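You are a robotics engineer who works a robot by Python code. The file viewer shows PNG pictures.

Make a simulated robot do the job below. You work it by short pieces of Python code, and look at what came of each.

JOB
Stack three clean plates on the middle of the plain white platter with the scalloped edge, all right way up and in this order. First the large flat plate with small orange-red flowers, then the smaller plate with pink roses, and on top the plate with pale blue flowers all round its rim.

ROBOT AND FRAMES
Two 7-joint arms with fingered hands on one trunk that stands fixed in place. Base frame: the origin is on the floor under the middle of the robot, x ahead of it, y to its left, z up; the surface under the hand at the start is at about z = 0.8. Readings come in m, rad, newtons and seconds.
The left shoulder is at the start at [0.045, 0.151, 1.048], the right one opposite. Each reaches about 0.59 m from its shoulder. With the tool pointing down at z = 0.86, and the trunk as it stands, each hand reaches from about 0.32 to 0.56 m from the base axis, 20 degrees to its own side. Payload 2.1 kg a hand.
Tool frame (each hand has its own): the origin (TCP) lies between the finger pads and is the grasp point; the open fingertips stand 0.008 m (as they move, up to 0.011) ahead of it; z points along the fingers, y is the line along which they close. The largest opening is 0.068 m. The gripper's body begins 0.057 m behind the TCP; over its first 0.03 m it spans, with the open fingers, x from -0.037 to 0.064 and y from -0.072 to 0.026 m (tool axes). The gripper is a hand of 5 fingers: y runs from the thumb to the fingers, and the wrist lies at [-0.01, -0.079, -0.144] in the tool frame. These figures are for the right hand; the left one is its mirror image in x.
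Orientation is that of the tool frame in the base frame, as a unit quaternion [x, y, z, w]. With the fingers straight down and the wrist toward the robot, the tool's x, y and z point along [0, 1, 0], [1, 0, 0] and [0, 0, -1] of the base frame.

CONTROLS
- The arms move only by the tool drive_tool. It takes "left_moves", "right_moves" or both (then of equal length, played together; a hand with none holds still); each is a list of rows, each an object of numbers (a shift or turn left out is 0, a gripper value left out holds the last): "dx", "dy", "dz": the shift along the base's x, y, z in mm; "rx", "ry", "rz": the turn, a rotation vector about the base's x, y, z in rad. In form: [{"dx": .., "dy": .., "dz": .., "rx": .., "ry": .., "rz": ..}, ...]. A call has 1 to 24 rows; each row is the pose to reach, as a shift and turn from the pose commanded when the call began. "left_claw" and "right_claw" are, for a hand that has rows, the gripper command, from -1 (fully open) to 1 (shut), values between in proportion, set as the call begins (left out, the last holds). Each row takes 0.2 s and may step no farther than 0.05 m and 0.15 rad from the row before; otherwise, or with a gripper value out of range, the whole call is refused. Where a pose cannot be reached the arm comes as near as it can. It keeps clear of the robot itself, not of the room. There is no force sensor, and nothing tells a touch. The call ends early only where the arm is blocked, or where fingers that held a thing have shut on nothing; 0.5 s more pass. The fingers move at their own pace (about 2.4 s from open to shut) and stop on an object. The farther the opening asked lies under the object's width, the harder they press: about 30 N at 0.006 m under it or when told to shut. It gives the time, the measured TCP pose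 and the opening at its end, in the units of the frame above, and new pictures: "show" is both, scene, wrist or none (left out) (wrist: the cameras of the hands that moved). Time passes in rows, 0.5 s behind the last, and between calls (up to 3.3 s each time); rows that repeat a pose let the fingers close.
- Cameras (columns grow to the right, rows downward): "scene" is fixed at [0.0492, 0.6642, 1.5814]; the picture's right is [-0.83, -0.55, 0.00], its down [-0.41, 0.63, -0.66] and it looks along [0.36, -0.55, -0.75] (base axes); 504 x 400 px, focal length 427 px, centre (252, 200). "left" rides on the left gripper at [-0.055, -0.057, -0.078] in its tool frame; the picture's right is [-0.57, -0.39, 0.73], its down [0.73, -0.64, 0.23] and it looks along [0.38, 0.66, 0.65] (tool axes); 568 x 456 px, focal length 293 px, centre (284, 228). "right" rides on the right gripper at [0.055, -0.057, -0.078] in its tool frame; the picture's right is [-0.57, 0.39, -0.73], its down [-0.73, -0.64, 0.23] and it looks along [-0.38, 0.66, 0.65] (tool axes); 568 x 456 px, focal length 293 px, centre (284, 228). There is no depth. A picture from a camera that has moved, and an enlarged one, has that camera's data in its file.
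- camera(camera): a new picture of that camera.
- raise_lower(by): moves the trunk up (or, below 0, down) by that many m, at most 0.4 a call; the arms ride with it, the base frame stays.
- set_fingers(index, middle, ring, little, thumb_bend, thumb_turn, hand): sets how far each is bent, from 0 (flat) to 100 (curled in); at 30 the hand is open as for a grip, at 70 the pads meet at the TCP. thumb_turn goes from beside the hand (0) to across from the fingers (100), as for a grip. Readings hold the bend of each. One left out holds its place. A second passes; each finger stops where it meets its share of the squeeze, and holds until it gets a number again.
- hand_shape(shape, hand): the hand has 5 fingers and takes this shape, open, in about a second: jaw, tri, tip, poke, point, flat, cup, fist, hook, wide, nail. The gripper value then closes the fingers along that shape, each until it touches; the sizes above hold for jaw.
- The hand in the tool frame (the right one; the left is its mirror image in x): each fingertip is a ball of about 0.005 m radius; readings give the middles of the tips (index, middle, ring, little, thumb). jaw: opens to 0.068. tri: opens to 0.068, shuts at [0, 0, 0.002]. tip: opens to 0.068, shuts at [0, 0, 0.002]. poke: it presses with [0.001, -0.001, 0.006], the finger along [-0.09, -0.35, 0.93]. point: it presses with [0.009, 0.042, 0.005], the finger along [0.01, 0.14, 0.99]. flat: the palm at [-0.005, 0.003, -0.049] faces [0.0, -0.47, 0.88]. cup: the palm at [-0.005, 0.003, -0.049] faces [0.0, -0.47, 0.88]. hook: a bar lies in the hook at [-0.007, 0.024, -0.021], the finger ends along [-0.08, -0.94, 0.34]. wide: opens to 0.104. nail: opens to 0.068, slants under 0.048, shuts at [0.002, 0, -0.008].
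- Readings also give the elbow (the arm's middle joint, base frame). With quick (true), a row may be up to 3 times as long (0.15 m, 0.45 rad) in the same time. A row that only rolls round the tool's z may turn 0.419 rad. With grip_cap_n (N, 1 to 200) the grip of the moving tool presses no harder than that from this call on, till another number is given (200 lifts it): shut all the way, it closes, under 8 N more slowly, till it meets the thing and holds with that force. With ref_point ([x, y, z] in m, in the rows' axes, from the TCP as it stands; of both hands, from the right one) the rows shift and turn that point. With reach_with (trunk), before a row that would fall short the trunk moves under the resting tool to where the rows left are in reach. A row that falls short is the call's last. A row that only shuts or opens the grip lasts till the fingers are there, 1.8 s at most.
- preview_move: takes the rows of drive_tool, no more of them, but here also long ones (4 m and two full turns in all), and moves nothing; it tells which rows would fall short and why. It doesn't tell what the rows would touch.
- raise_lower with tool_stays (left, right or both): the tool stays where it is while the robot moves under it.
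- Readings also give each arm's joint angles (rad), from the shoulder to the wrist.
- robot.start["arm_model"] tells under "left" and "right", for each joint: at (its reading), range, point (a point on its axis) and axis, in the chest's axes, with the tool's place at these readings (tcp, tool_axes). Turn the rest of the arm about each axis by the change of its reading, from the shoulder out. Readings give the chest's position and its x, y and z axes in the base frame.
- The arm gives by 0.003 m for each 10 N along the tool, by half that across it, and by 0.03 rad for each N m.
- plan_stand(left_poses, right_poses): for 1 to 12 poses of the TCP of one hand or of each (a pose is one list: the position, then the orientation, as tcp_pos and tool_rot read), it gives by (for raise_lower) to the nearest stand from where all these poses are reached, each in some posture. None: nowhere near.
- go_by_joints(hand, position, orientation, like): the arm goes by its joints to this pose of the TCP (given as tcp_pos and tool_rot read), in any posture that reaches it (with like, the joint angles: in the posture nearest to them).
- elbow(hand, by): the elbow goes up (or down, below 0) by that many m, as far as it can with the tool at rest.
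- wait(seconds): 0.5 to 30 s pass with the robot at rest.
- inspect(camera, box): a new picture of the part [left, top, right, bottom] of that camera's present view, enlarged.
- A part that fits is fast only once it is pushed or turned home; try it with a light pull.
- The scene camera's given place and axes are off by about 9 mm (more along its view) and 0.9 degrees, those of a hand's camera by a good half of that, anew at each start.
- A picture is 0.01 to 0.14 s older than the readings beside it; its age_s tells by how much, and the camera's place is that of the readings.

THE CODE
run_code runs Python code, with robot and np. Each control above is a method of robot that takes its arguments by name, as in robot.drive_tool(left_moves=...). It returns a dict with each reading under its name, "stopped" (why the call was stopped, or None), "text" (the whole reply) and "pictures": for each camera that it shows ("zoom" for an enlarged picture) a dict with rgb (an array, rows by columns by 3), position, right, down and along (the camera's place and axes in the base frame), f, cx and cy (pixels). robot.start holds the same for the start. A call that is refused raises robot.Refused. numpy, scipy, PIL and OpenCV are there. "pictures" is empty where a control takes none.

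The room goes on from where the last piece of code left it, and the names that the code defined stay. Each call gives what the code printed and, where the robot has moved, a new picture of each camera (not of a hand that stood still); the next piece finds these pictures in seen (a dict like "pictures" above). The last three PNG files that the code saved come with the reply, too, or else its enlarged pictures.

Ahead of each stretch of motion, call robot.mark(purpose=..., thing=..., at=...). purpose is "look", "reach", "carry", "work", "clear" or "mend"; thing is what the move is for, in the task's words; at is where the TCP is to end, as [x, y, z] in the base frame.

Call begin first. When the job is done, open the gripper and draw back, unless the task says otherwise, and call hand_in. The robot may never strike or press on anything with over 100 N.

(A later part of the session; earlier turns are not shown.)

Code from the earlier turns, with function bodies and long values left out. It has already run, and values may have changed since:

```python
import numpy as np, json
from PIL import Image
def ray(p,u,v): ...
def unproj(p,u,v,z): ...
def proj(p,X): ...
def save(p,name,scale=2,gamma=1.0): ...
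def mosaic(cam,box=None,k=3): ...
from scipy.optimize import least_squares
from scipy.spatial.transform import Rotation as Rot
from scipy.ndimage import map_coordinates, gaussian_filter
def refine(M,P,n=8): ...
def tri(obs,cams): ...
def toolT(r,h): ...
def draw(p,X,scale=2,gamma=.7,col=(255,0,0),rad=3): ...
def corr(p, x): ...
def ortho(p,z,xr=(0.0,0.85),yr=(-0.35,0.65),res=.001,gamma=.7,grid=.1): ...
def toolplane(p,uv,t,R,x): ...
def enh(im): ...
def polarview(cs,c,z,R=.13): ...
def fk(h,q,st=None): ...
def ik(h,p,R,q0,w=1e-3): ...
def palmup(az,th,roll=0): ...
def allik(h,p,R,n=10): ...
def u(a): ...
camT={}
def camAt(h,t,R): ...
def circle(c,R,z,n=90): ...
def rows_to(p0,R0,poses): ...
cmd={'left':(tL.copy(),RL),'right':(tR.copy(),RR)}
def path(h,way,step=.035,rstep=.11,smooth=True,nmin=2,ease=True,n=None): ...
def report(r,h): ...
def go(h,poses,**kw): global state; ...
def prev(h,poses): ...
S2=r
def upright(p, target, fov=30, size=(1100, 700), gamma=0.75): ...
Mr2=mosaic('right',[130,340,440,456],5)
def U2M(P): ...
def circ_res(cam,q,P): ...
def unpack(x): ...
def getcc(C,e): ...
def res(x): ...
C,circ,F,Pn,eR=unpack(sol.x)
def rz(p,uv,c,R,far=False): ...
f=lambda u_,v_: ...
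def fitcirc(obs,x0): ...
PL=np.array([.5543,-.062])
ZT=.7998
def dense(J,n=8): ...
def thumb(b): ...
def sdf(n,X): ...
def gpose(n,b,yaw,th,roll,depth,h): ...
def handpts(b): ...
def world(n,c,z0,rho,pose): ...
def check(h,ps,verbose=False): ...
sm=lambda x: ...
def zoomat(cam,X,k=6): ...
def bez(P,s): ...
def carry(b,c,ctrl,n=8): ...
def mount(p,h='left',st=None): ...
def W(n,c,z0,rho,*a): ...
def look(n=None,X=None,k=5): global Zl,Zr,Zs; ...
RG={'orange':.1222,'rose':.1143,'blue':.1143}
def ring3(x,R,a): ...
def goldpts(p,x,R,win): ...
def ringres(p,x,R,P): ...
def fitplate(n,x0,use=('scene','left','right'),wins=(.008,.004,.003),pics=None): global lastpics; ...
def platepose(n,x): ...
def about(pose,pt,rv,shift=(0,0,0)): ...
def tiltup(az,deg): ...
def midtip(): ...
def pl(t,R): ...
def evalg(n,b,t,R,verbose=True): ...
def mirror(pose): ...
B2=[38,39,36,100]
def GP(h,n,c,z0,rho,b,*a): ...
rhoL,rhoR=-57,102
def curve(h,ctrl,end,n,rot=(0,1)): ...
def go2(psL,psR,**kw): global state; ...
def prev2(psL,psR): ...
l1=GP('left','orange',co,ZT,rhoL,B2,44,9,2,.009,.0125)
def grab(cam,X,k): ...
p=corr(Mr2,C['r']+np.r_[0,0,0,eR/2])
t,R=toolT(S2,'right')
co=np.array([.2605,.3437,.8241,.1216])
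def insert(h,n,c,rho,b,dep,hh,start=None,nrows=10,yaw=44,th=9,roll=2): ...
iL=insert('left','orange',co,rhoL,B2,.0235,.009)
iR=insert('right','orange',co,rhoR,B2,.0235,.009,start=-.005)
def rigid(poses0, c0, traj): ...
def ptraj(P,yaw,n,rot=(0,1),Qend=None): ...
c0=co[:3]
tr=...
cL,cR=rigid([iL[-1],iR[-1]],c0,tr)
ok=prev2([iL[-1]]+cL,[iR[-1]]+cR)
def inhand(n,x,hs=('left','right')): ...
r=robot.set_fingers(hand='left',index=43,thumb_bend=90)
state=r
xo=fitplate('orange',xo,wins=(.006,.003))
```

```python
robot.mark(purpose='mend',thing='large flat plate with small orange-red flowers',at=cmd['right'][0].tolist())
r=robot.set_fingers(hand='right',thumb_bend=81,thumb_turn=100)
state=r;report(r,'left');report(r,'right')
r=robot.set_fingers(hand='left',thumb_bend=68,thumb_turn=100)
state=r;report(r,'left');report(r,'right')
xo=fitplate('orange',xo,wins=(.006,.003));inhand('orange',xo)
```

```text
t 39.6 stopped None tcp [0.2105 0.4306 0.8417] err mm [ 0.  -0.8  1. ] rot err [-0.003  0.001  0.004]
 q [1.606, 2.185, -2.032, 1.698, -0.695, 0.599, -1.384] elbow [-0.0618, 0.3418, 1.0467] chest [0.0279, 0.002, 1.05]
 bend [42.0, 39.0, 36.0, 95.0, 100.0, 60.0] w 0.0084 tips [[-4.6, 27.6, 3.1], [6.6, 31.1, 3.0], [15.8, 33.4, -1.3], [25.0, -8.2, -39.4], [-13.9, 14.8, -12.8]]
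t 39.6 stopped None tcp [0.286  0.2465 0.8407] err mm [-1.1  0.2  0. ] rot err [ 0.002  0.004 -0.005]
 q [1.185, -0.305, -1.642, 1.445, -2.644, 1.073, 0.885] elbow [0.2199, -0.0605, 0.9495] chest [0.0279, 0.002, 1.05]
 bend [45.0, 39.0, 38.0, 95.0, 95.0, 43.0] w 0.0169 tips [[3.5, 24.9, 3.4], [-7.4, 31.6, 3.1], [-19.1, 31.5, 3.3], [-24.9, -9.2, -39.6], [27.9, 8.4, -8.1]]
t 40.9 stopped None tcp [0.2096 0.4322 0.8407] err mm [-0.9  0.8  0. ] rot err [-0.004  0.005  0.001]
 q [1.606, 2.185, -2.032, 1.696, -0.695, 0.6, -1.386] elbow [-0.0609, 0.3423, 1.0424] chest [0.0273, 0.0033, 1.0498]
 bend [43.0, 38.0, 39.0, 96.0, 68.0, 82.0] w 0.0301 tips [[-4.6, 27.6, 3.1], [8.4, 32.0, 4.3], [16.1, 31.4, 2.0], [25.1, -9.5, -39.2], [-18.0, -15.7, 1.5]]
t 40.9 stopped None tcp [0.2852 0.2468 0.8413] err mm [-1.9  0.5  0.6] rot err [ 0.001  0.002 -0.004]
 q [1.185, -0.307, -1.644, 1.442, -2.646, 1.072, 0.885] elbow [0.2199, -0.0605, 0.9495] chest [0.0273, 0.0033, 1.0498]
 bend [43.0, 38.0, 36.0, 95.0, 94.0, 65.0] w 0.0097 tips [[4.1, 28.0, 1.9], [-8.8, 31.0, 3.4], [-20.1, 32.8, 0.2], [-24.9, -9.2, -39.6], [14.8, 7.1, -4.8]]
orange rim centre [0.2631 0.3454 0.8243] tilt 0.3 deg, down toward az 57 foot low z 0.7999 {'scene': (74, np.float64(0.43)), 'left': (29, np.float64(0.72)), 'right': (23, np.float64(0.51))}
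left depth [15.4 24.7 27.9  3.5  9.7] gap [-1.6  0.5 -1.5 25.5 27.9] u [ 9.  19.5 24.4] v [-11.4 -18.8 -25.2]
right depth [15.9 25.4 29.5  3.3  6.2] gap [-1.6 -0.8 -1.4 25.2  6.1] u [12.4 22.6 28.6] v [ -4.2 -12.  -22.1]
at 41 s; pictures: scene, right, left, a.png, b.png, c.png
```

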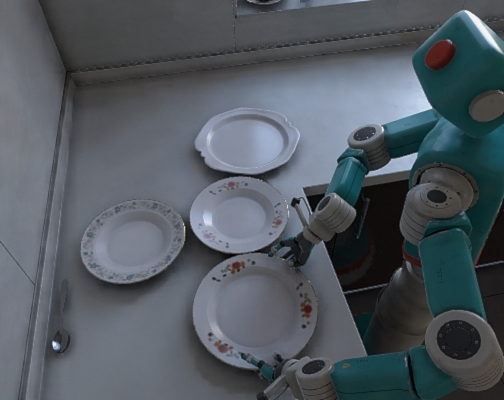

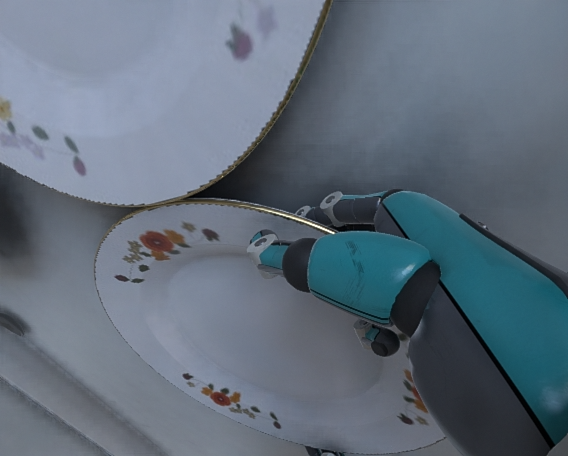

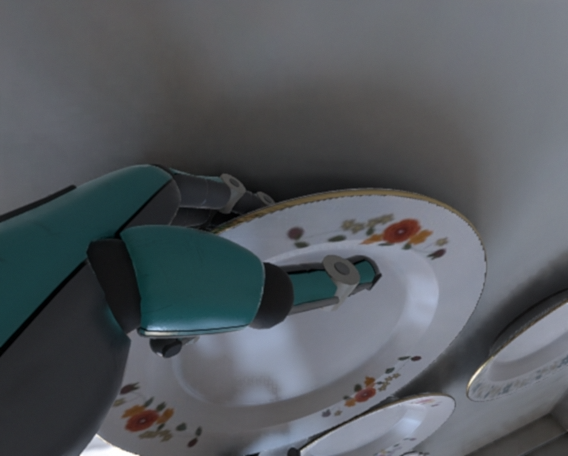

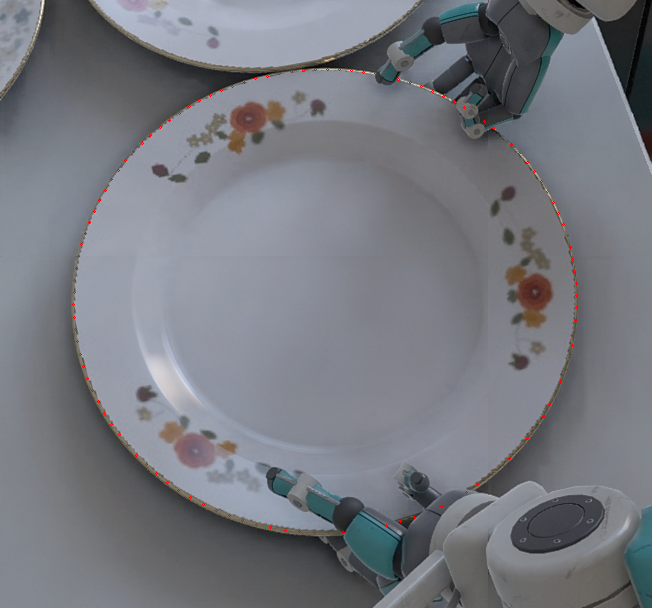

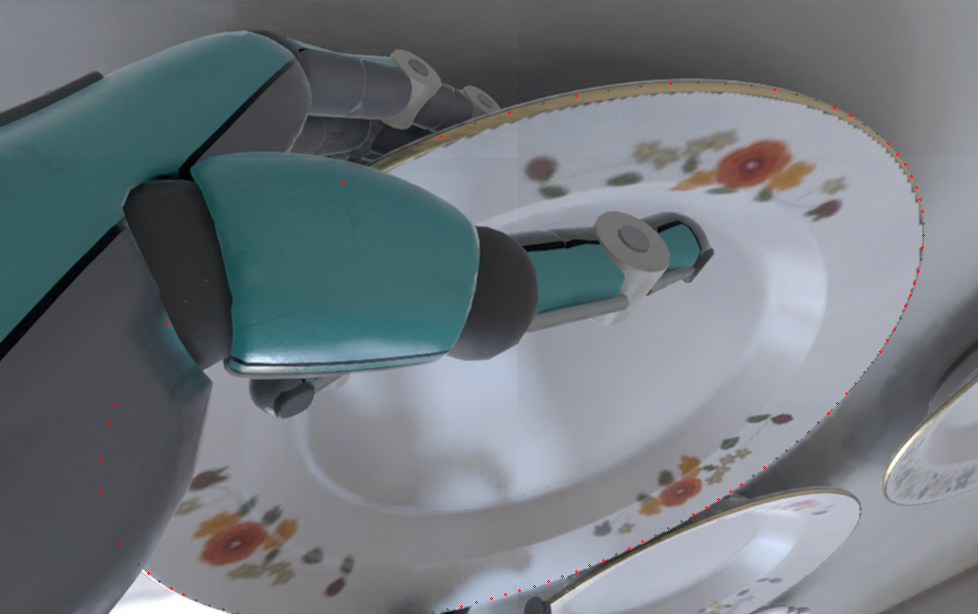

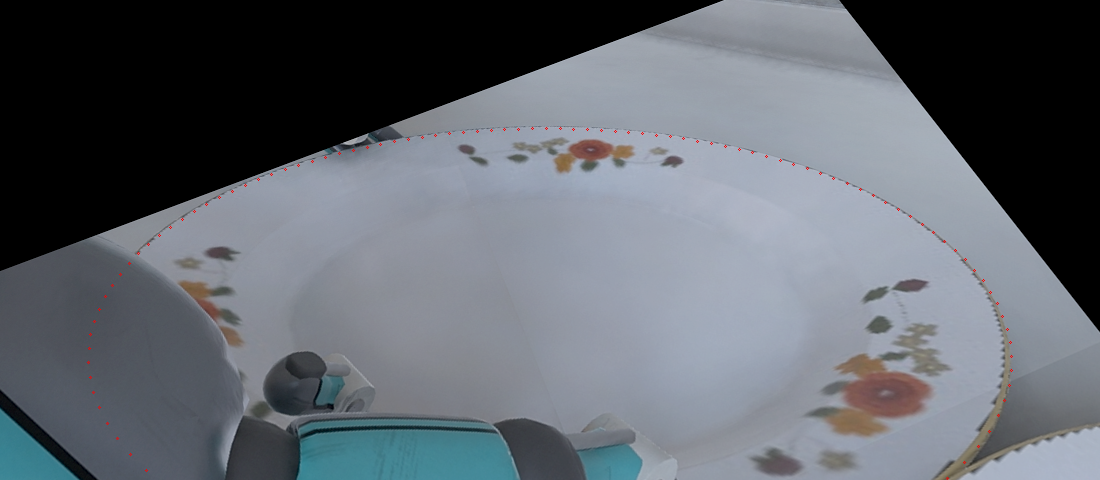

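```python
co=np.r_[xo[:2],.8241,.1216]
for b in (30,33,36,40):
  best=[]
  for yaw in (0,6,12,18):
    def f(x):
        o=evalg('orange',[b]*4,*gpose('orange',[b]*4,yaw,x[0],x[1],.026,x[2]/1000),verbose=False)
        t_,R_=gpose('orange',[b]*4,yaw,x[0],x[1],.026,x[2]/1000);lt=(t_+R_.apply(handpts([b]*4)[3]))[:,2].min()-.0048
        return np.r_[o['table'],lt,o['plate']+[0,0,0,.0005]]*1000
    s=least_squares(lambda x:np.exp(-f(x)),[1.3*(b-30)+2,2,8.],max_nfev=25)
    print(b,yaw,s.x.round(1),f(s.x).round(1))
for rr_ in (90,94,98):
  for yaw,th in((6,7),(22,5),(22,-6)):
    P_=GP('right','orange',co,ZT+(.03 if th<0 else 0),rr_,[35]*4,yaw,th,3,.026,.009);q,e=ik('right',*P_,np.array(state['right_joint angles']));print(rr_,yaw,th,q.round(2),round(e,4))
```

```text
30 0 [-2.2 -3.1  7.9] [ 3.4 -0.4  2.6  5.6  0.1  0.   0.5  0.7]
30 6 [-2.4 -1.2  7.9] [ 3.8 -0.4  2.2  4.8  0.  -0.   0.5  0.6]
30 12 [-2.8  0.5  8. ] [ 4.1 -0.5  1.8  4.1 -0.  -0.   0.5  0.5]
30 18 [-3.2  2.2  8. ] [ 4.5 -0.5  1.3  3.4 -0.1 -0.   0.3  0.3]
33 0 [ 3.  -0.3  7.7] [ 3.5 -0.4  2.   5.1 -0.1  0.2  0.9  0.6]
33 6 [2.8 1.2 7.7] [ 3.8 -0.4  1.7  4.6 -0.1  0.2  0.9  0.3]
33 12 [2.5 2.9 7.8] [ 4.2 -0.5  1.3  3.9 -0.1  0.2  0.9  0.2]
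33 18 [1.9 4.8 7.8] [ 4.6 -0.5  0.8  3.  -0.2  0.1  0.6  0.1]
36 0 [8.4 1.4 7.5] [ 3.4 -0.4  1.6  5.  -0.1  0.3  1.2  0.3]
36 6 [8.2 3.1 7.5] [ 3.7 -0.4  1.3  4.4 -0.1  0.3  1.2  0.1]
36 12 [7.9 5.2 7.5] [ 4.1 -0.5  0.8  3.5 -0.2  0.3  1.3  0. ]
36 18 [7.1 7.  7.6] [ 4.5 -0.5  0.3  2.7 -0.3  0.3  1.  -0.1]
40 0 [14.3  3.2  7.5] [ 3.2 -0.4  1.1  4.8 -0.1  0.4  1.3  0.1]
40 6 [15.1  5.9  7.4] [ 3.6 -0.4  0.7  3.8 -0.2  0.5  1.6  0. ]
40 12 [15.   8.2  7.3] [ 4.  -0.4  0.2  2.9 -0.3  0.5  1.7 -0. ]
40 18 [13.2  8.7  7.6] [ 4.4 -0.5 -0.   2.6 -0.3  0.3  1.  -0.1]
90 6 7 [ 1.28 -0.19 -1.66  1.46 -2.23  0.75  0.31] 0.0
90 22 5 [ 1.2  -0.23 -1.68  1.55 -2.63  0.94  0.79] 0.0
90 22 -6 [ 1.27 -0.15 -1.72  1.7  -2.83  0.87  1.01] 0.0029
94 6 7 [ 1.25 -0.19 -1.6   1.39 -2.1   0.75  0.06] 0.0
94 22 5 [ 1.24 -0.21 -1.68  1.51 -2.54  0.85  0.68] 0.0
94 22 -6 [ 1.19 -0.11 -1.64  1.67 -2.77  0.79  0.8 ] 0.0
98 6 7 [ 1.18 -0.2  -1.49  1.3  -2.    0.8  -0.2 ] 0.0
98 22 5 [ 1.27 -0.2  -1.68  1.46 -2.42  0.76  0.55] 0.0
98 22 -6 [ 1.25 -0.09 -1.66  1.62 -2.65  0.67  0.71] 0.0
at 41 s; pictures: none, as the robot has not moved
```

```python
BJ=[36]*4;rhoR=96
outR=GP('right','orange',co,ZT,rhoR,BJ,19,7,7,-.016,.0125)
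outL=GP('left','orange',co,ZT,rhoL,B2,44,9,2,-.03,.03)
psR=path('right',[GP('right','orange',co,ZT,101,B2,44,9,2,.008,.0115),outR],n=11)
psL=path('left',[GP('left','orange',co,ZT,rhoL,B2,44,9,2,.004,.0115),GP('left','orange',co,ZT,rhoL,B2,44,9,2,-.015,.014),outL],n=11)
check('right',psR)
if prev2(psL,psR):
    robot.mark(purpose='mend',thing='large flat plate with small orange-red flowers',at=outR[0].tolist())
    r=go2(psL,psR)
    pR=GP('right','orange',co,ZT,rhoR,BJ,19,7,7,-.011,.0105)
    r=go2(path('left',[(outL[0]+[0,.003,.01],outL[1])],n=6),path('right',[pR],n=6),left_claw=-.7,right_claw=-.7)
xo=fitplate('orange',xo,wins=(.006,.003));inhand('orange',xo)
```

```text
max step [0.0069 0.0463]
every row is in reach
t 43.9 stopped None tcp [0.1849 0.4786 0.8624] err mm [1.  0.6 0.7] rot err [-0.002  0.     0.001]
 q [1.655, 2.185, -1.96, 1.422, -0.635, 0.874, -1.499] elbow [-0.0611, 0.3465, 1.0418] chest [0.0278, 0.0034, 1.0503]
 bend [43.0, 39.0, 36.0, 96.0, 68.0, 76.0] w 0.0266 tips [[-4.6, 27.6, 3.1], [7.3, 31.7, 1.5], [17.8, 34.3, -0.1], [25.1, -9.5, -39.2], [-24.2, -8.3, -0.5]]
t 43.9 stopped None tcp [0.2809 0.2096 0.8483] err mm [0.4 0.5 1.1] rot err [-0.001 -0.    -0.003]
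 q [1.225, -0.023, -1.63, 1.71, -2.499, 0.902, 0.499] elbow [0.2393, -0.1189, 0.9504] chest [0.0278, 0.0034, 1.0503]
 bend [43.0, 39.0, 36.0, 95.0, 81.0, 100.0] w 0.0056 tips [[4.5, 27.7, 3.0], [-6.9, 31.2, 3.1], [-17.1, 34.1, -0.3], [-24.9, -9.2, -39.6], [2.3, 7.7, -3.9]]
t 45.6 stopped None tcp [0.1835 0.4821 0.8715] err mm [-0.4  1.1 -0.2] rot err [-0.002  0.     0.003]
 q [1.625, 2.189, -1.911, 1.422, -0.639, 0.897, -1.48] elbow [-0.0617, 0.3434, 1.046] chest [0.0278, 0.0035, 1.0503]
 bend [36.0, 37.0, 36.0, 39.0, 36.0, 98.0] w 0.0582 tips [[-4.3, 34.0, 2.6], [7.7, 33.3, 2.0], [17.8, 34.3, -0.1], [27.9, 31.3, -10.3], [-0.6, -33.9, 1.4]]
t 45.6 stopped None tcp [0.2785 0.2154 0.846 ] err mm [-1.5  1.3  0.8] rot err [-0.002 -0.001 -0.008]
 q [1.22, -0.047, -1.632, 1.681, -2.501, 0.897, 0.497] elbow [0.2397, -0.1148, 0.9497] chest [0.0278, 0.0035, 1.0503]
 bend [35.0, 36.0, 36.0, 36.0, 35.0, 98.0] w 0.0589 tips [[4.1, 34.0, 2.6], [-7.2, 34.1, 2.8], [-17.1, 34.1, -0.3], [-28.9, 34.2, -11.1], [-0.2, -33.1, 1.9]]
orange rim centre [0.2625 0.3449 0.8239] tilt 0.8 deg, down toward az 116 foot low z 0.7988 {'scene': (85, np.float64(0.16)), 'left': (43, np.float64(0.24)), 'right': (35, np.float64(0.65))}
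left depth [-41.8 -33.5 -28.3 -29.4 -30.2] gap [39.8 32.2 27.  30.1 82.5] u [-8.9 -0.2  5.9] v [ -3.1 -11.5 -19.8]
right depth [-12.6  -8.5  -8.7 -17.1  -1.9] gap [11.3  9.4 10.1 16.3 47. ] u [-7.7 -3.9 -3.6] v [  9.   -1.6 -11.9]
at 46 s; pictures: scene, right, left, a.png, b.png, c.png
```

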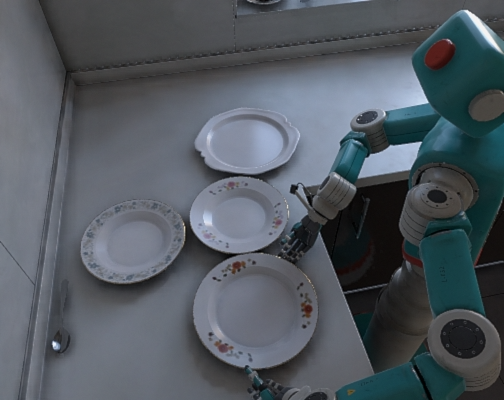

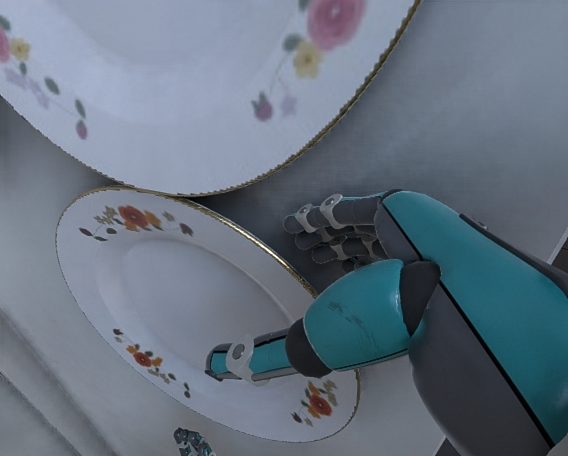

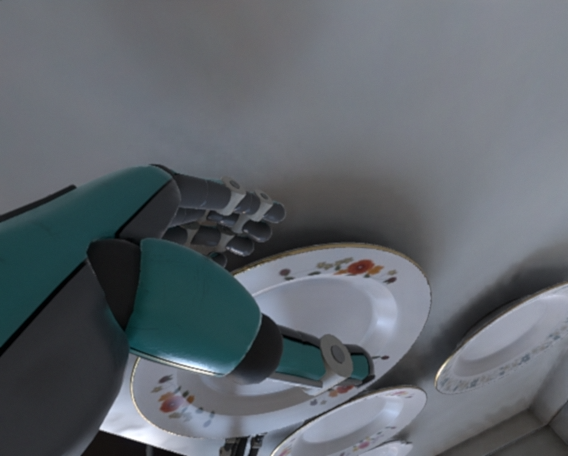

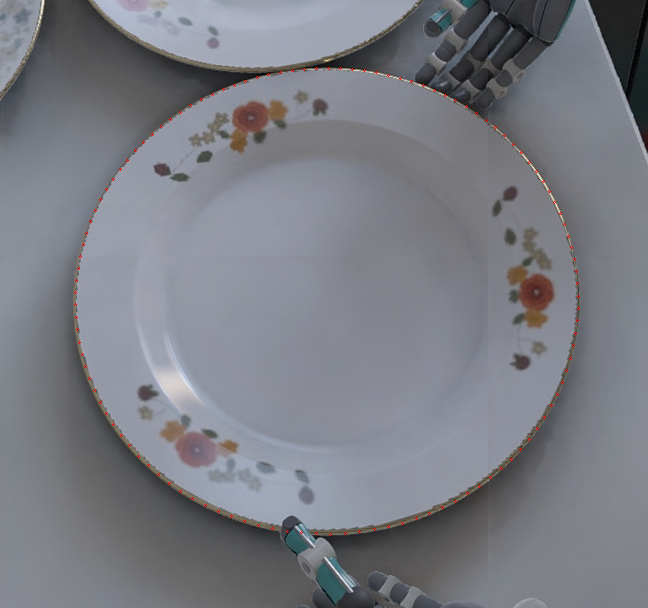

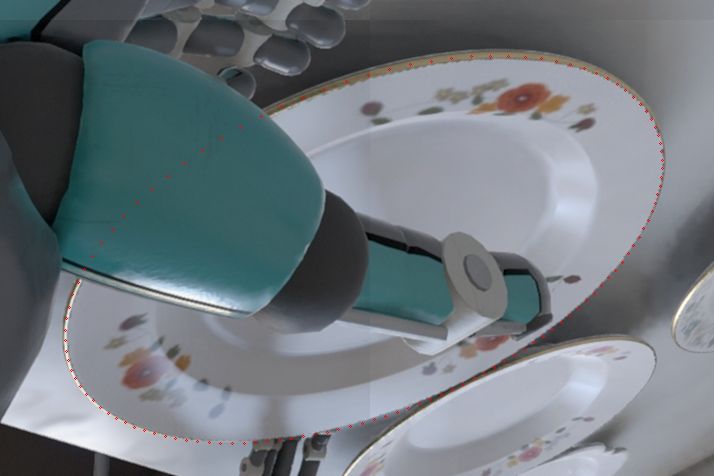

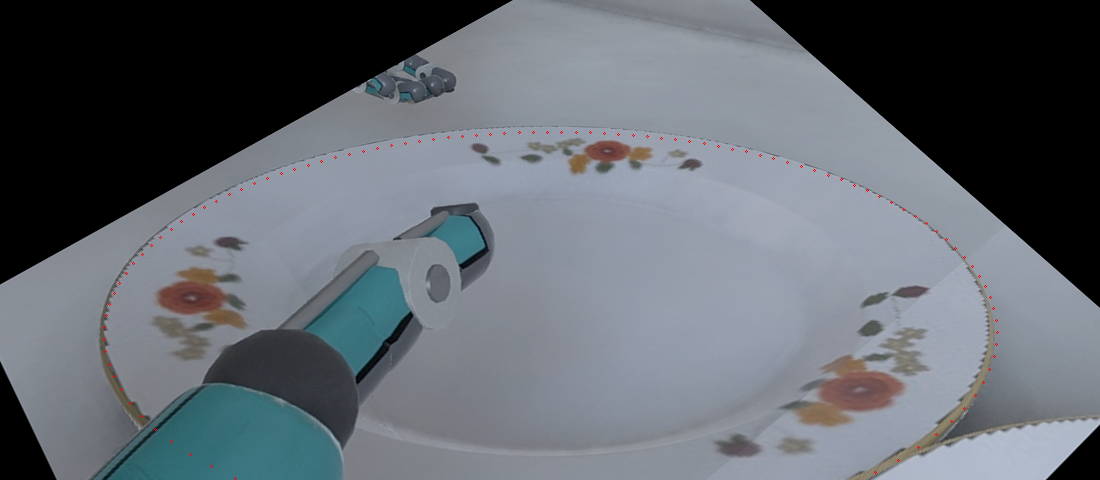

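```python
cmd['right']=(cmd['right'][0]+[-.0008,.0003,.0005],cmd['right'][1])
co=np.r_[xo[:2],.8241,.1216]
way=[GP('right','orange',co,ZT,rhoR,BJ,19,7,7,.004,.0088),GP('right','orange',co,ZT,rhoR,BJ,19,7,7,.0265,.008)]
robot.mark(purpose='reach',thing='large flat plate with small orange-red flowers',at=way[-1][0].tolist())
r=go('right',path('right',way,n=8))
xo=fitplate('orange',np.r_[co[:3],0,0],wins=(.006,.003));inhand('orange',xo,['right'])
if np.linalg.norm(xo[:2]-co[:2])<.004:
    p0,R0=cmd['right'];end=about((p0,R0),p0,tiltup(77,2.5),[0,0,-.003])
    r=go('right',[(p0,R0)]*4+path('right',[end],n=7),right_claw=1)
    xo=fitplate('orange',[co[0],co[1]+.003,.833,-.12,0],wins=(.014,.008,.004,.003));inhand('orange',xo,['right'])
def look(h,k=6):
    t,R=toolT(state,h);tips=t+R.apply(state[h+'_fingertips']);o='left' if h=='right' else 'right'
    Image.fromarray(draw(zoomat('scene',tips[1],k),tips)).save('a.png')
    Image.fromarray(draw(mount(robot.inspect(camera=h,box=[150,150,420,367])['pictures']['zoom'],h),tips)).save('b.png')
    Z=mount(zoomat(o,tips[1],4),o);Image.fromarray(draw(upright(Z,tips[1],22,(900,650),1),tips,1)).save('c.png')
look('right')
```

```text
t 47.8 stopped None tcp [0.2748 0.2513 0.8426] err mm [-0.7  0.5 -0.1] rot err [-0.004  0.    -0.003]
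 q [1.203, -0.222, -1.634, 1.47, -2.485, 0.869, 0.463] elbow [0.2294, -0.0798, 0.9505] chest [0.0274, 0.0021, 1.0502]
 bend [35.0, 37.0, 36.0, 36.0, 35.0, 98.0] w 0.0589 tips [[4.1, 34.0, 2.6], [-6.9, 32.9, 3.4], [-17.1, 34.1, -0.3], [-29.0, 33.6, -11.0], [-0.2, -33.1, 1.9]]
orange rim centre [0.2626 0.3469 0.8236] tilt 0.7 deg, down toward az 97 foot low z 0.7985 {'scene': (79, np.float64(0.22)), 'left': (41, np.float64(0.26)), 'right': (37, np.float64(0.48))}
right depth [21.4 26.2 25.1 16.2 32.3] gap [ 1.1 -0.1  2.2  4.4 51.1] u [-7.7 -3.4 -3.8] v [  9.3  -0.9 -11.6]
t 52.4 stopped stopped in row 6 (right hand): the held thing left the tool; the commanded pose is now the measured one tcp [0.2757 0.2513 0.842 ] err mm [0.2 0.5 2.3] rot err [-0.035  0.011 -0.002]
 q [1.196, -0.211, -1.635, 1.477, -2.498, 0.859, 0.468] elbow [0.2273, -0.0796, 0.9469] chest [0.0282, 0.0031, 1.0497]
 bend [75.0, 71.0, 67.0, 46.0, 70.0, 72.0] w 0.0002 tips [[3.1, -0.8, -4.1], [-6.0, 5.4, -0.2], [-17.7, 9.0, -0.7], [-27.5, 25.1, -8.3], [15.2, 22.9, -10.2]]
time: 52.4
left_tcp_pos: [0.1836, 0.4821, 0.8715]
left_tool_rot: [-0.464, 0.602, -0.501, 0.413]
left_grip_width: 0.0582
left_shape: jaw
left_bend: [36.0, 37.0, 36.0, 39.0, 36.0, 98.0]
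left_fingertips: [[-0.0043, 0.034, 0.0026], [0.0077, 0.0333, 0.002], [0.0178, 0.0343, -0.0001], [0.0279, 0.0313, -0.0103], [-0.0006, -0.0339, 0.0014]]
left_joint angles: [1.625, 2.19, -1.911, 1.424, -0.639, 0.897, -1.478]
left_elbow: [-0.0617, 0.3434, 1.046]
right_tcp_pos: [0.2757, 0.2513, 0.842]
right_tool_rot: [0.745, -0.041, 0.115, -0.655]
right_grip_width: 0.0002
right_shape: jaw
right_bend: [75.0, 71.0, 67.0, 46.0, 70.0, 72.0]
right_fingertips: [[0.0031, -0.0008, -0.0041], [-0.006, 0.0054, -0.0002], [-0.0177, 0.009, -0.0007], [-0.0275, 0.0251, -0.0083], [0.0152, 0.0229, -0.0102]]
right_joint angles: [1.196, -0.211, -1.635, 1.477, -2.498, 0.859, 0.468]
right_elbow: [0.2273, -0.0796, 0.9469]
right joints allow a turn about the tool's z of: [2.094, -0.524]
trunk travel left (down, up): [-0.289, 0.615]
chest position: [0.0282, 0.0031, 1.0497]
chest axes: [[0.9932, -0.0004, -0.116], [0.0001, 1.0, -0.0031], [0.116, 0.0031, 0.9932]]
stopped in row 6 (right hand): the held thing left the tool; the commanded pose is now the measured one
orange rim centre [0.277  0.3562 0.8304] tilt 7.6 deg, down toward az 103 foot low z 0.7963 {'scene': (9, np.float64(0.44)), 'left': (8, np.float64(0.29)), 'right': (23, np.float64(0.33))}
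right depth [11.9 17.5 18.2 10.8  2.4] gap [-3.7 -5.4 -1.4 16.7 14.5] u [12.8 19.3 22.6] v [-10.8 -17.8 -28.8]
at 53 s; pictures: scene, right, a.png, b.png, c.png
```

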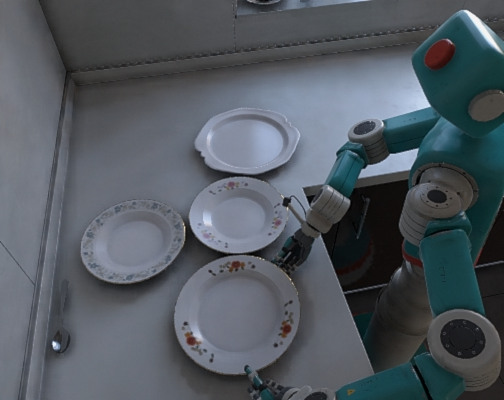

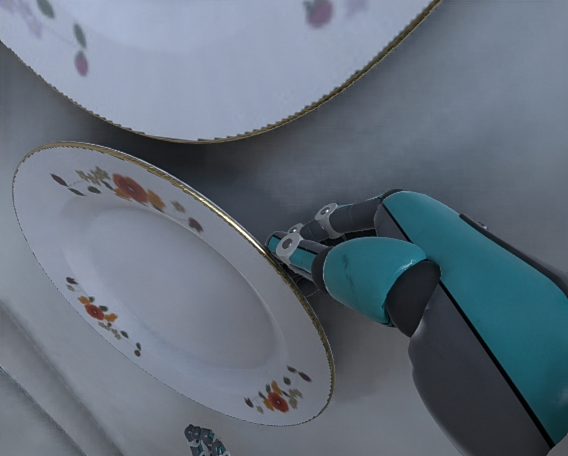

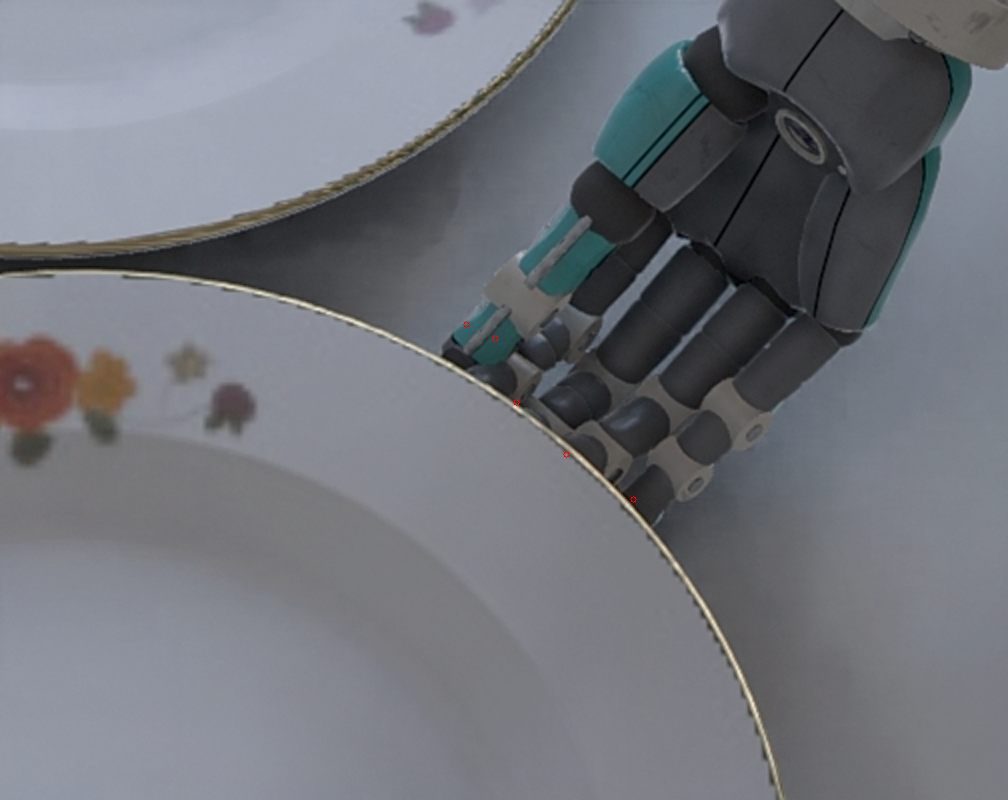

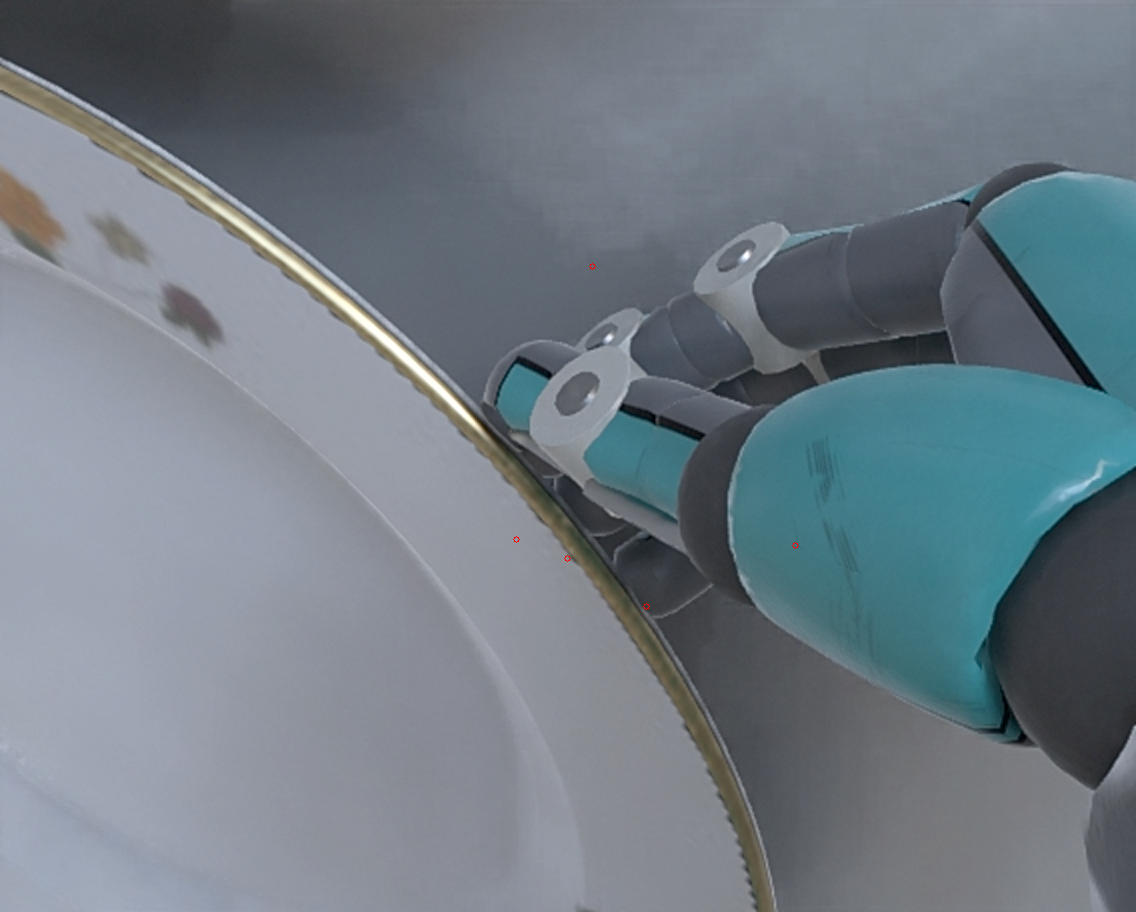

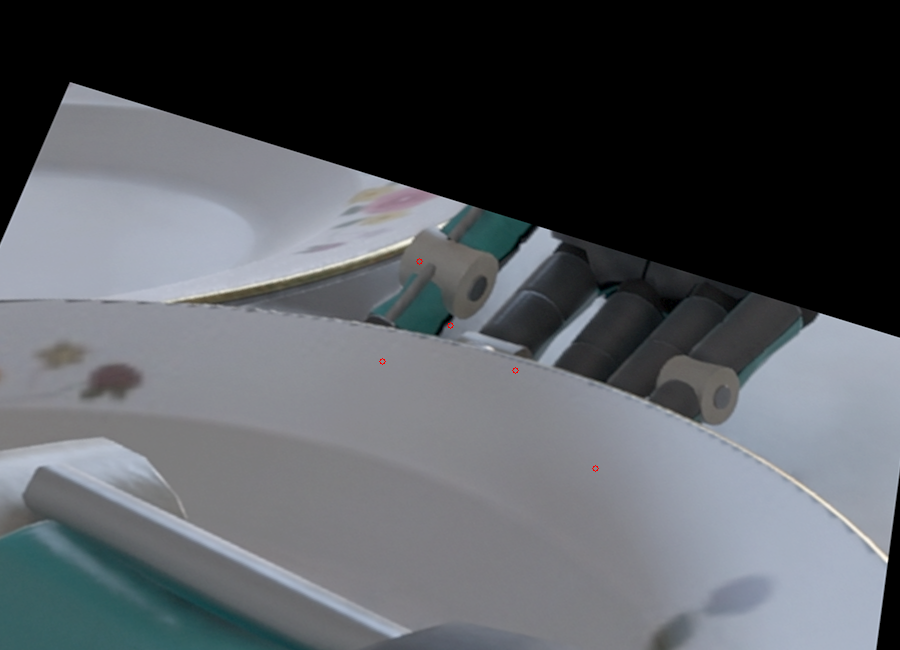

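```python
p0,R0=cmd['right'];tg=(p0+np.r_[-.012*u(80),.008],R0)
robot.mark(purpose='mend',thing='large flat plate with small orange-red flowers',at=tg[0].tolist())
r=go('right',path('right',[tg],n=7),right_claw=-.7)
xo=fitplate('orange',[.288,.362,.8243,0,0],use=('scene',),wins=(.014,.008,.004,.003))
xo=fitplate('orange',xo,wins=(.004,.003));inhand('orange',xo)
```

```text
t 55.2 stopped None tcp [0.2733 0.2389 0.8499] err mm [-0.3 -0.6 -0.1] rot err [-0.003 -0.001 -0.001]
 q [1.21, -0.155, -1.62, 1.578, -2.501, 0.901, 0.489] elbow [0.2331, -0.0931, 0.9484] chest [0.0281, 0.003, 1.0497]
 bend [36.0, 36.0, 36.0, 37.0, 36.0, 98.0] w 0.0586 tips [[3.8, 32.5, 2.8], [-7.0, 33.6, 3.3], [-18.2, 33.6, -0.1], [-28.3, 32.8, -10.2], [0.1, -34.3, 2.2]]
orange rim centre [0.2885 0.3613 0.81  ] tilt 14.1 deg, down toward az -173 foot low z 0.7678 {'scene': (37, np.float64(0.43))}
orange rim centre [0.2885 0.3616 0.8107] tilt 13.4 deg, down toward az -170 foot low z 0.7695 {'scene': (35, np.float64(0.41)), 'left': (11, np.float64(1.05)), 'right': (7, np.float64(0.12))}
left depth [-38.9 -31.8 -28.1 -30.6 -21.5] gap [ 54.4  51.3  49.6  57.  105.6] u [-13.8  -5.5   0. ] v [-16.8 -25.4 -34.1]
right depth [ -2.9  -1.2  -4.1 -14.3   9.4] gap [ 8.3  7.8 10.2 18.4 73.9] u [-9.5 -6.9 -7.8] v [ -5.3 -15.9 -27.4]
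at 55 s; pictures: scene, right, a.png, b.png, c.png
```

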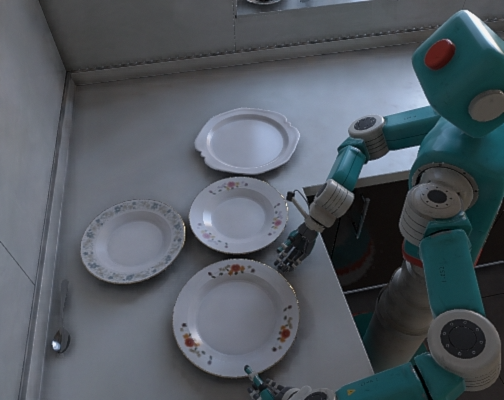

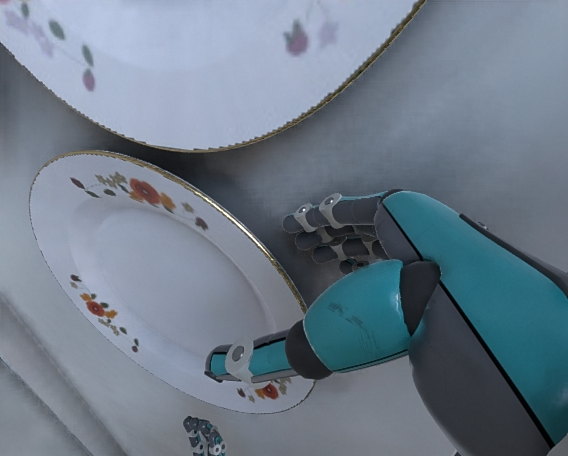

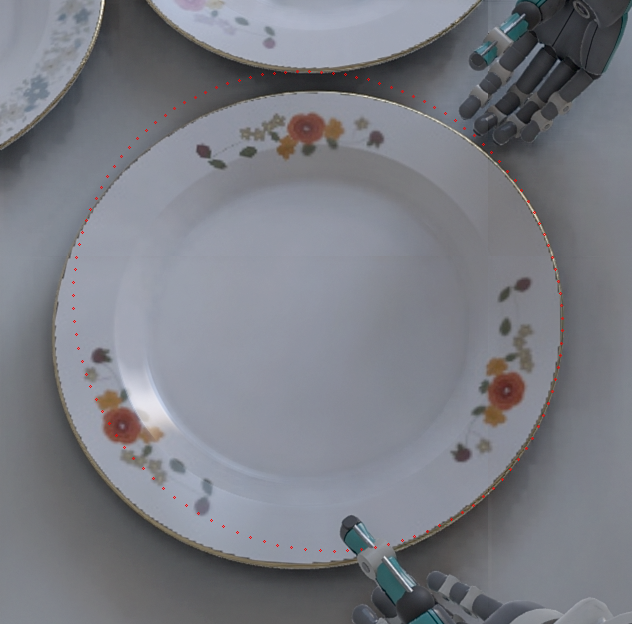

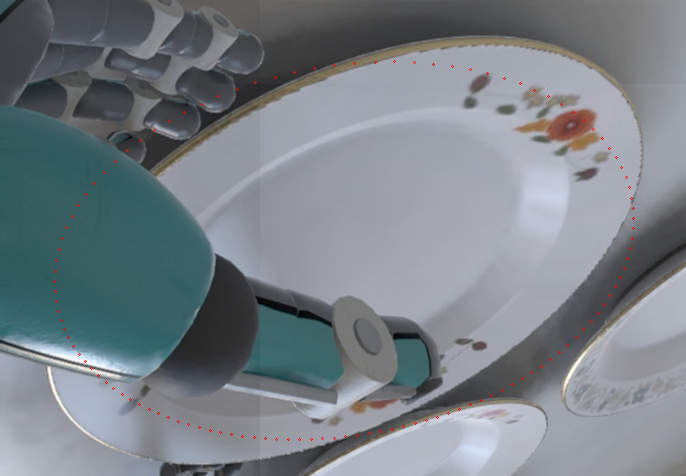

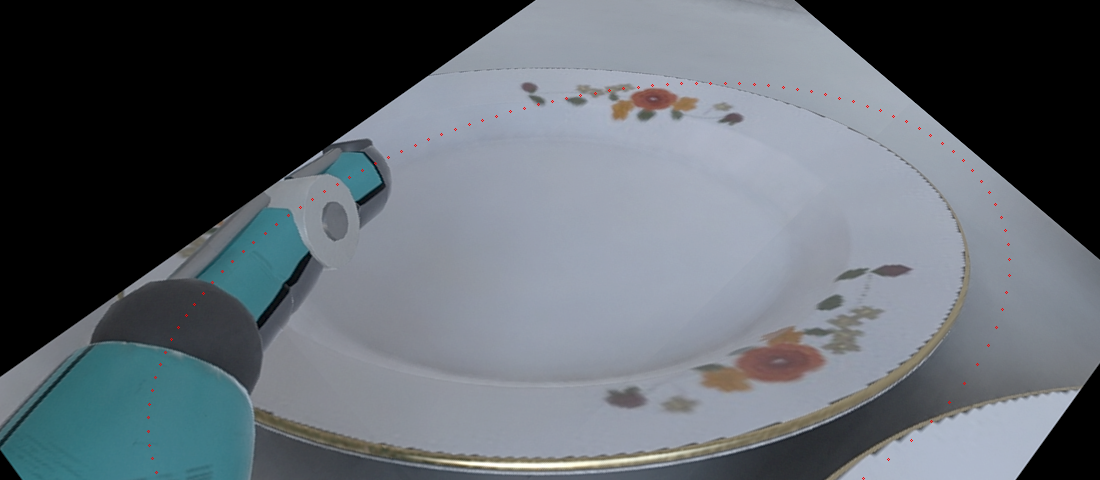

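```python
def search(n,x0,rng_=.03):
    x=np.array(x0,float);A=np.linspace(0,2*np.pi,120);p=grab('scene',ring3(x,RG[n]+rng_+.005,A),4)
    g=gaussian_filter(p['rgb'].astype(float),(1.2,1.2,0));s=np.log(((g[...,0]+g[...,1])/2+8)/(g[...,2]+8));s=np.clip(s-gaussian_filter(s,5),-.02,.06)
    best=(-9,)
    for dx in np.arange(-rng_,rng_,.001):
        for dy in np.arange(-rng_,rng_,.001):
            uv=proj(p,ring3(x,RG[n],A)+[dx,dy,0]);v=map_coordinates(s,[uv[:,1]-.5,uv[:,0]-.5],order=1).mean()
            if v>best[0]: best=(v,dx,dy)
    x[:2]+=best[1:];return x
xo=search('orange',[.288,.37,.8243,0,0]);print(xo)
xo=fitplate('orange',xo,wins=(.004,.003));inhand('orange',xo)
LITC=np.array([(-28,17,-53),(-28,13,-31),(-27,4,-22),(-26,-5,-18)],float)
for n in('orange','rose'):
 for yaw in (44,50):
  for bm in (33,36,39):
    def f(x):
        b=[x[3],bm,x[4],82];o=evalg(n,b,*gpose(n,b,yaw,x[0],x[1],.022,x[2]/1000),verbose=False)
        return np.r_[3*(o['tipgap']*1000-[0,.6,0]),np.exp(1.5*(.8-o['table']*1000)),3*np.minimum(0,o['plate']*1000-[0,0,0,2.5]),.05*x[0],.03*x[1]]
    s=least_squares(f,[1.3*(bm-30)-2,2,9.,bm+2,bm-1],max_nfev=40);x=s.x;b=[x[3],bm,x[4],82]
    print(n,yaw,bm,x.round(1));evalg(n,b,*gpose(n,b,yaw,x[0],x[1],.022,x[2]/1000))
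```

```text
[0.286  0.377  0.8243 0.     0.    ]
orange rim centre [0.286  0.3774 0.8234] tilt 0.6 deg, down toward az 94 foot low z 0.7985 {'scene': (84, np.float64(0.21)), 'left': (36, np.float64(0.28)), 'right': (35, np.float64(0.74))}
left depth [-29.5 -23.6 -20.9 -25.8 -17.8] gap [28.2 23.1 20.3 26.7 78.5] u [-8.9 -2.7  1. ] v [  0.1 -10.2 -19.8]
right depth [-19.  -17.1 -19.8 -29.8 -10.8] gap [14.8 13.6 16.4 25.9 53.9] u [-5.1 -3.6 -5.8] v [ 10.7   0.2 -11.3]
orange 44 33 [ 4.5 -0.3  8.8 35.7 30.7]
{'table': [6.6, 0.9, 2.2], 'plate': [-0.0, 0.5, -0.0, 4.3], 'tipgap': [0.0, 0.5, -0.0], 'tipdepth': [14.0, 22.4, 27.3], 'thumb_b': 92.2, 'thumbdepth': 2.1, 'u': [14.9, 23.0, 28.4], 'v': [8.6, 0.7, -9.4]}
orange 44 36 [ 8.4  3.6  8.8 37.9 34.3]
{'table': [6.5, 0.9, 1.8], 'plate': [-0.0, 0.5, -0.0, 3.1], 'tipgap': [0.0, 0.5, -0.0], 'tipdepth': [14.4, 22.4, 27.2], 'thumb_b': 92.0, 'thumbdepth': 4.0, 'u': [13.5, 21.1, 26.4], 'v': [8.6, 0.6, -9.4]}
orange 44 39 [12.3  6.1  8.9 40.5 37.7]
{'table': [6.4, 0.9, 1.3], 'plate': [-0.0, 0.5, -0.1, 2.5], 'tipgap': [-0.0, 0.5, -0.0], 'tipdepth': [14.8, 22.4, 27.2], 'thumb_b': 91.0, 'thumbdepth': 6.1, 'u': [11.8, 19.0, 24.3], 'v': [8.2, -0.1, -10.0]}
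orange 50 33 [ 0.4 -3.3  9.1 36.5 29. ]
{'table': [6.9, 0.5, 1.4], 'plate': [0.0, 0.2, -0.2, 2.5], 'tipgap': [0.0, 0.2, -0.0], 'tipdepth': [13.1, 22.4, 28.6], 'thumb_b': 90.2, 'thumbdepth': 2.2, 'u': [13.9, 22.9, 29.4], 'v': [9.1, 2.0, -7.6]}
orange 50 36 [ 3.6 -3.8  9.2 39.7 31.6]
{'table': [6.8, 0.4, 1.1], 'plate': [0.0, 0.1, -0.3, 2.4], 'tipgap': [0.0, 0.1, -0.0], 'tipdepth': [13.4, 22.4, 28.6], 'thumb_b': 88.8, 'thumbdepth': 4.0, 'u': [12.3, 21.1, 27.6], 'v': [8.1, 0.7, -8.8]}
orange 50 39 [ 8.7  0.4  9.2 41.9 35.6]
{'table': [6.6, 0.5, 0.8], 'plate': [0.0, 0.1, -0.8, 2.2], 'tipgap': [0.0, 0.1, -0.1], 'tipdepth': [13.9, 22.4, 28.3], 'thumb_b': 88.5, 'thumbdepth': 6.3, 'u': [10.6, 18.8, 25.2], 'v': [7.8, 0.3, -9.2]}
rose 44 33 [ 0.5 -0.3 11.5 35.5 31.8]
{'table': [9.1, 2.8, 4.5], 'plate': [0.0, 0.6, -0.0, 2.5], 'tipgap': [0.0, 0.6, -0.0], 'tipdepth': [13.5, 22.1, 27.1], 'thumb_b': 91.5, 'thumbdepth': 1.5, 'u': [15.1, 23.3, 28.7], 'v': [9.0, 1.2, -8.8]}
rose 44 36 [ 3.3 -2.  11.5 39.3 34.2]
{'table': [9.0, 2.5, 4.1], 'plate': [0.0, 0.6, -0.0, 2.5], 'tipgap': [0.0, 0.6, -0.0], 'tipdepth': [13.8, 22.1, 27.1], 'thumb_b': 89.2, 'thumbdepth': 3.7, 'u': [13.1, 21.1, 26.7], 'v': [7.7, -0.4, -10.3]}
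rose 44 39 [ 6.6 -3.2 11.5 42.9 36.8]
{'table': [8.2, 2.2, 3.8], 'plate': [-0.0, 0.6, -0.0, 2.5], 'tipgap': [-0.0, 0.6, -0.0], 'tipdepth': [14.2, 22.1, 27.2], 'thumb_b': 87.2, 'thumbdepth': 5.8, 'u': [11.3, 19.0, 24.9], 'v': [6.5, -1.8, -11.6]}
rose 50 33 [ 0.1 -2.7 11.5 36.5 30.9]
{'table': [9.3, 2.7, 4.4], 'plate': [0.0, 0.6, -0.0, 2.5], 'tipgap': [0.0, 0.6, 0.0], 'tipdepth': [12.8, 22.1, 28.2], 'thumb_b': 90.8, 'thumbdepth': 1.6, 'u': [14.3, 23.2, 29.6], 'v': [9.5, 2.3, -7.2]}
rose 50 36 [ 2.9 -4.3 11.5 40.2 33.4]
{'table': [8.9, 2.3, 4.1], 'plate': [-0.0, 0.6, -0.0, 2.5], 'tipgap': [-0.0, 0.6, 0.0], 'tipdepth': [13.0, 22.1, 28.2], 'thumb_b': 88.5, 'thumbdepth': 3.7, 'u': [12.4, 21.1, 27.7], 'v': [8.0, 0.6, -8.8]}
rose 50 39 [ 5.9 -5.5 11.5 43.8 35.9]
{'table': [7.9, 1.9, 3.7], 'plate': [0.0, 0.6, -0.0, 2.5], 'tipgap': [0.0, 0.6, 0.0], 'tipdepth': [13.3, 22.1, 28.3], 'thumb_b': 86.2, 'thumbdepth': 5.7, 'u': [10.5, 19.1, 25.9], 'v': [6.7, -1.0, -10.3]}
at 55 s; pictures: a.png, b.png, c.png
```

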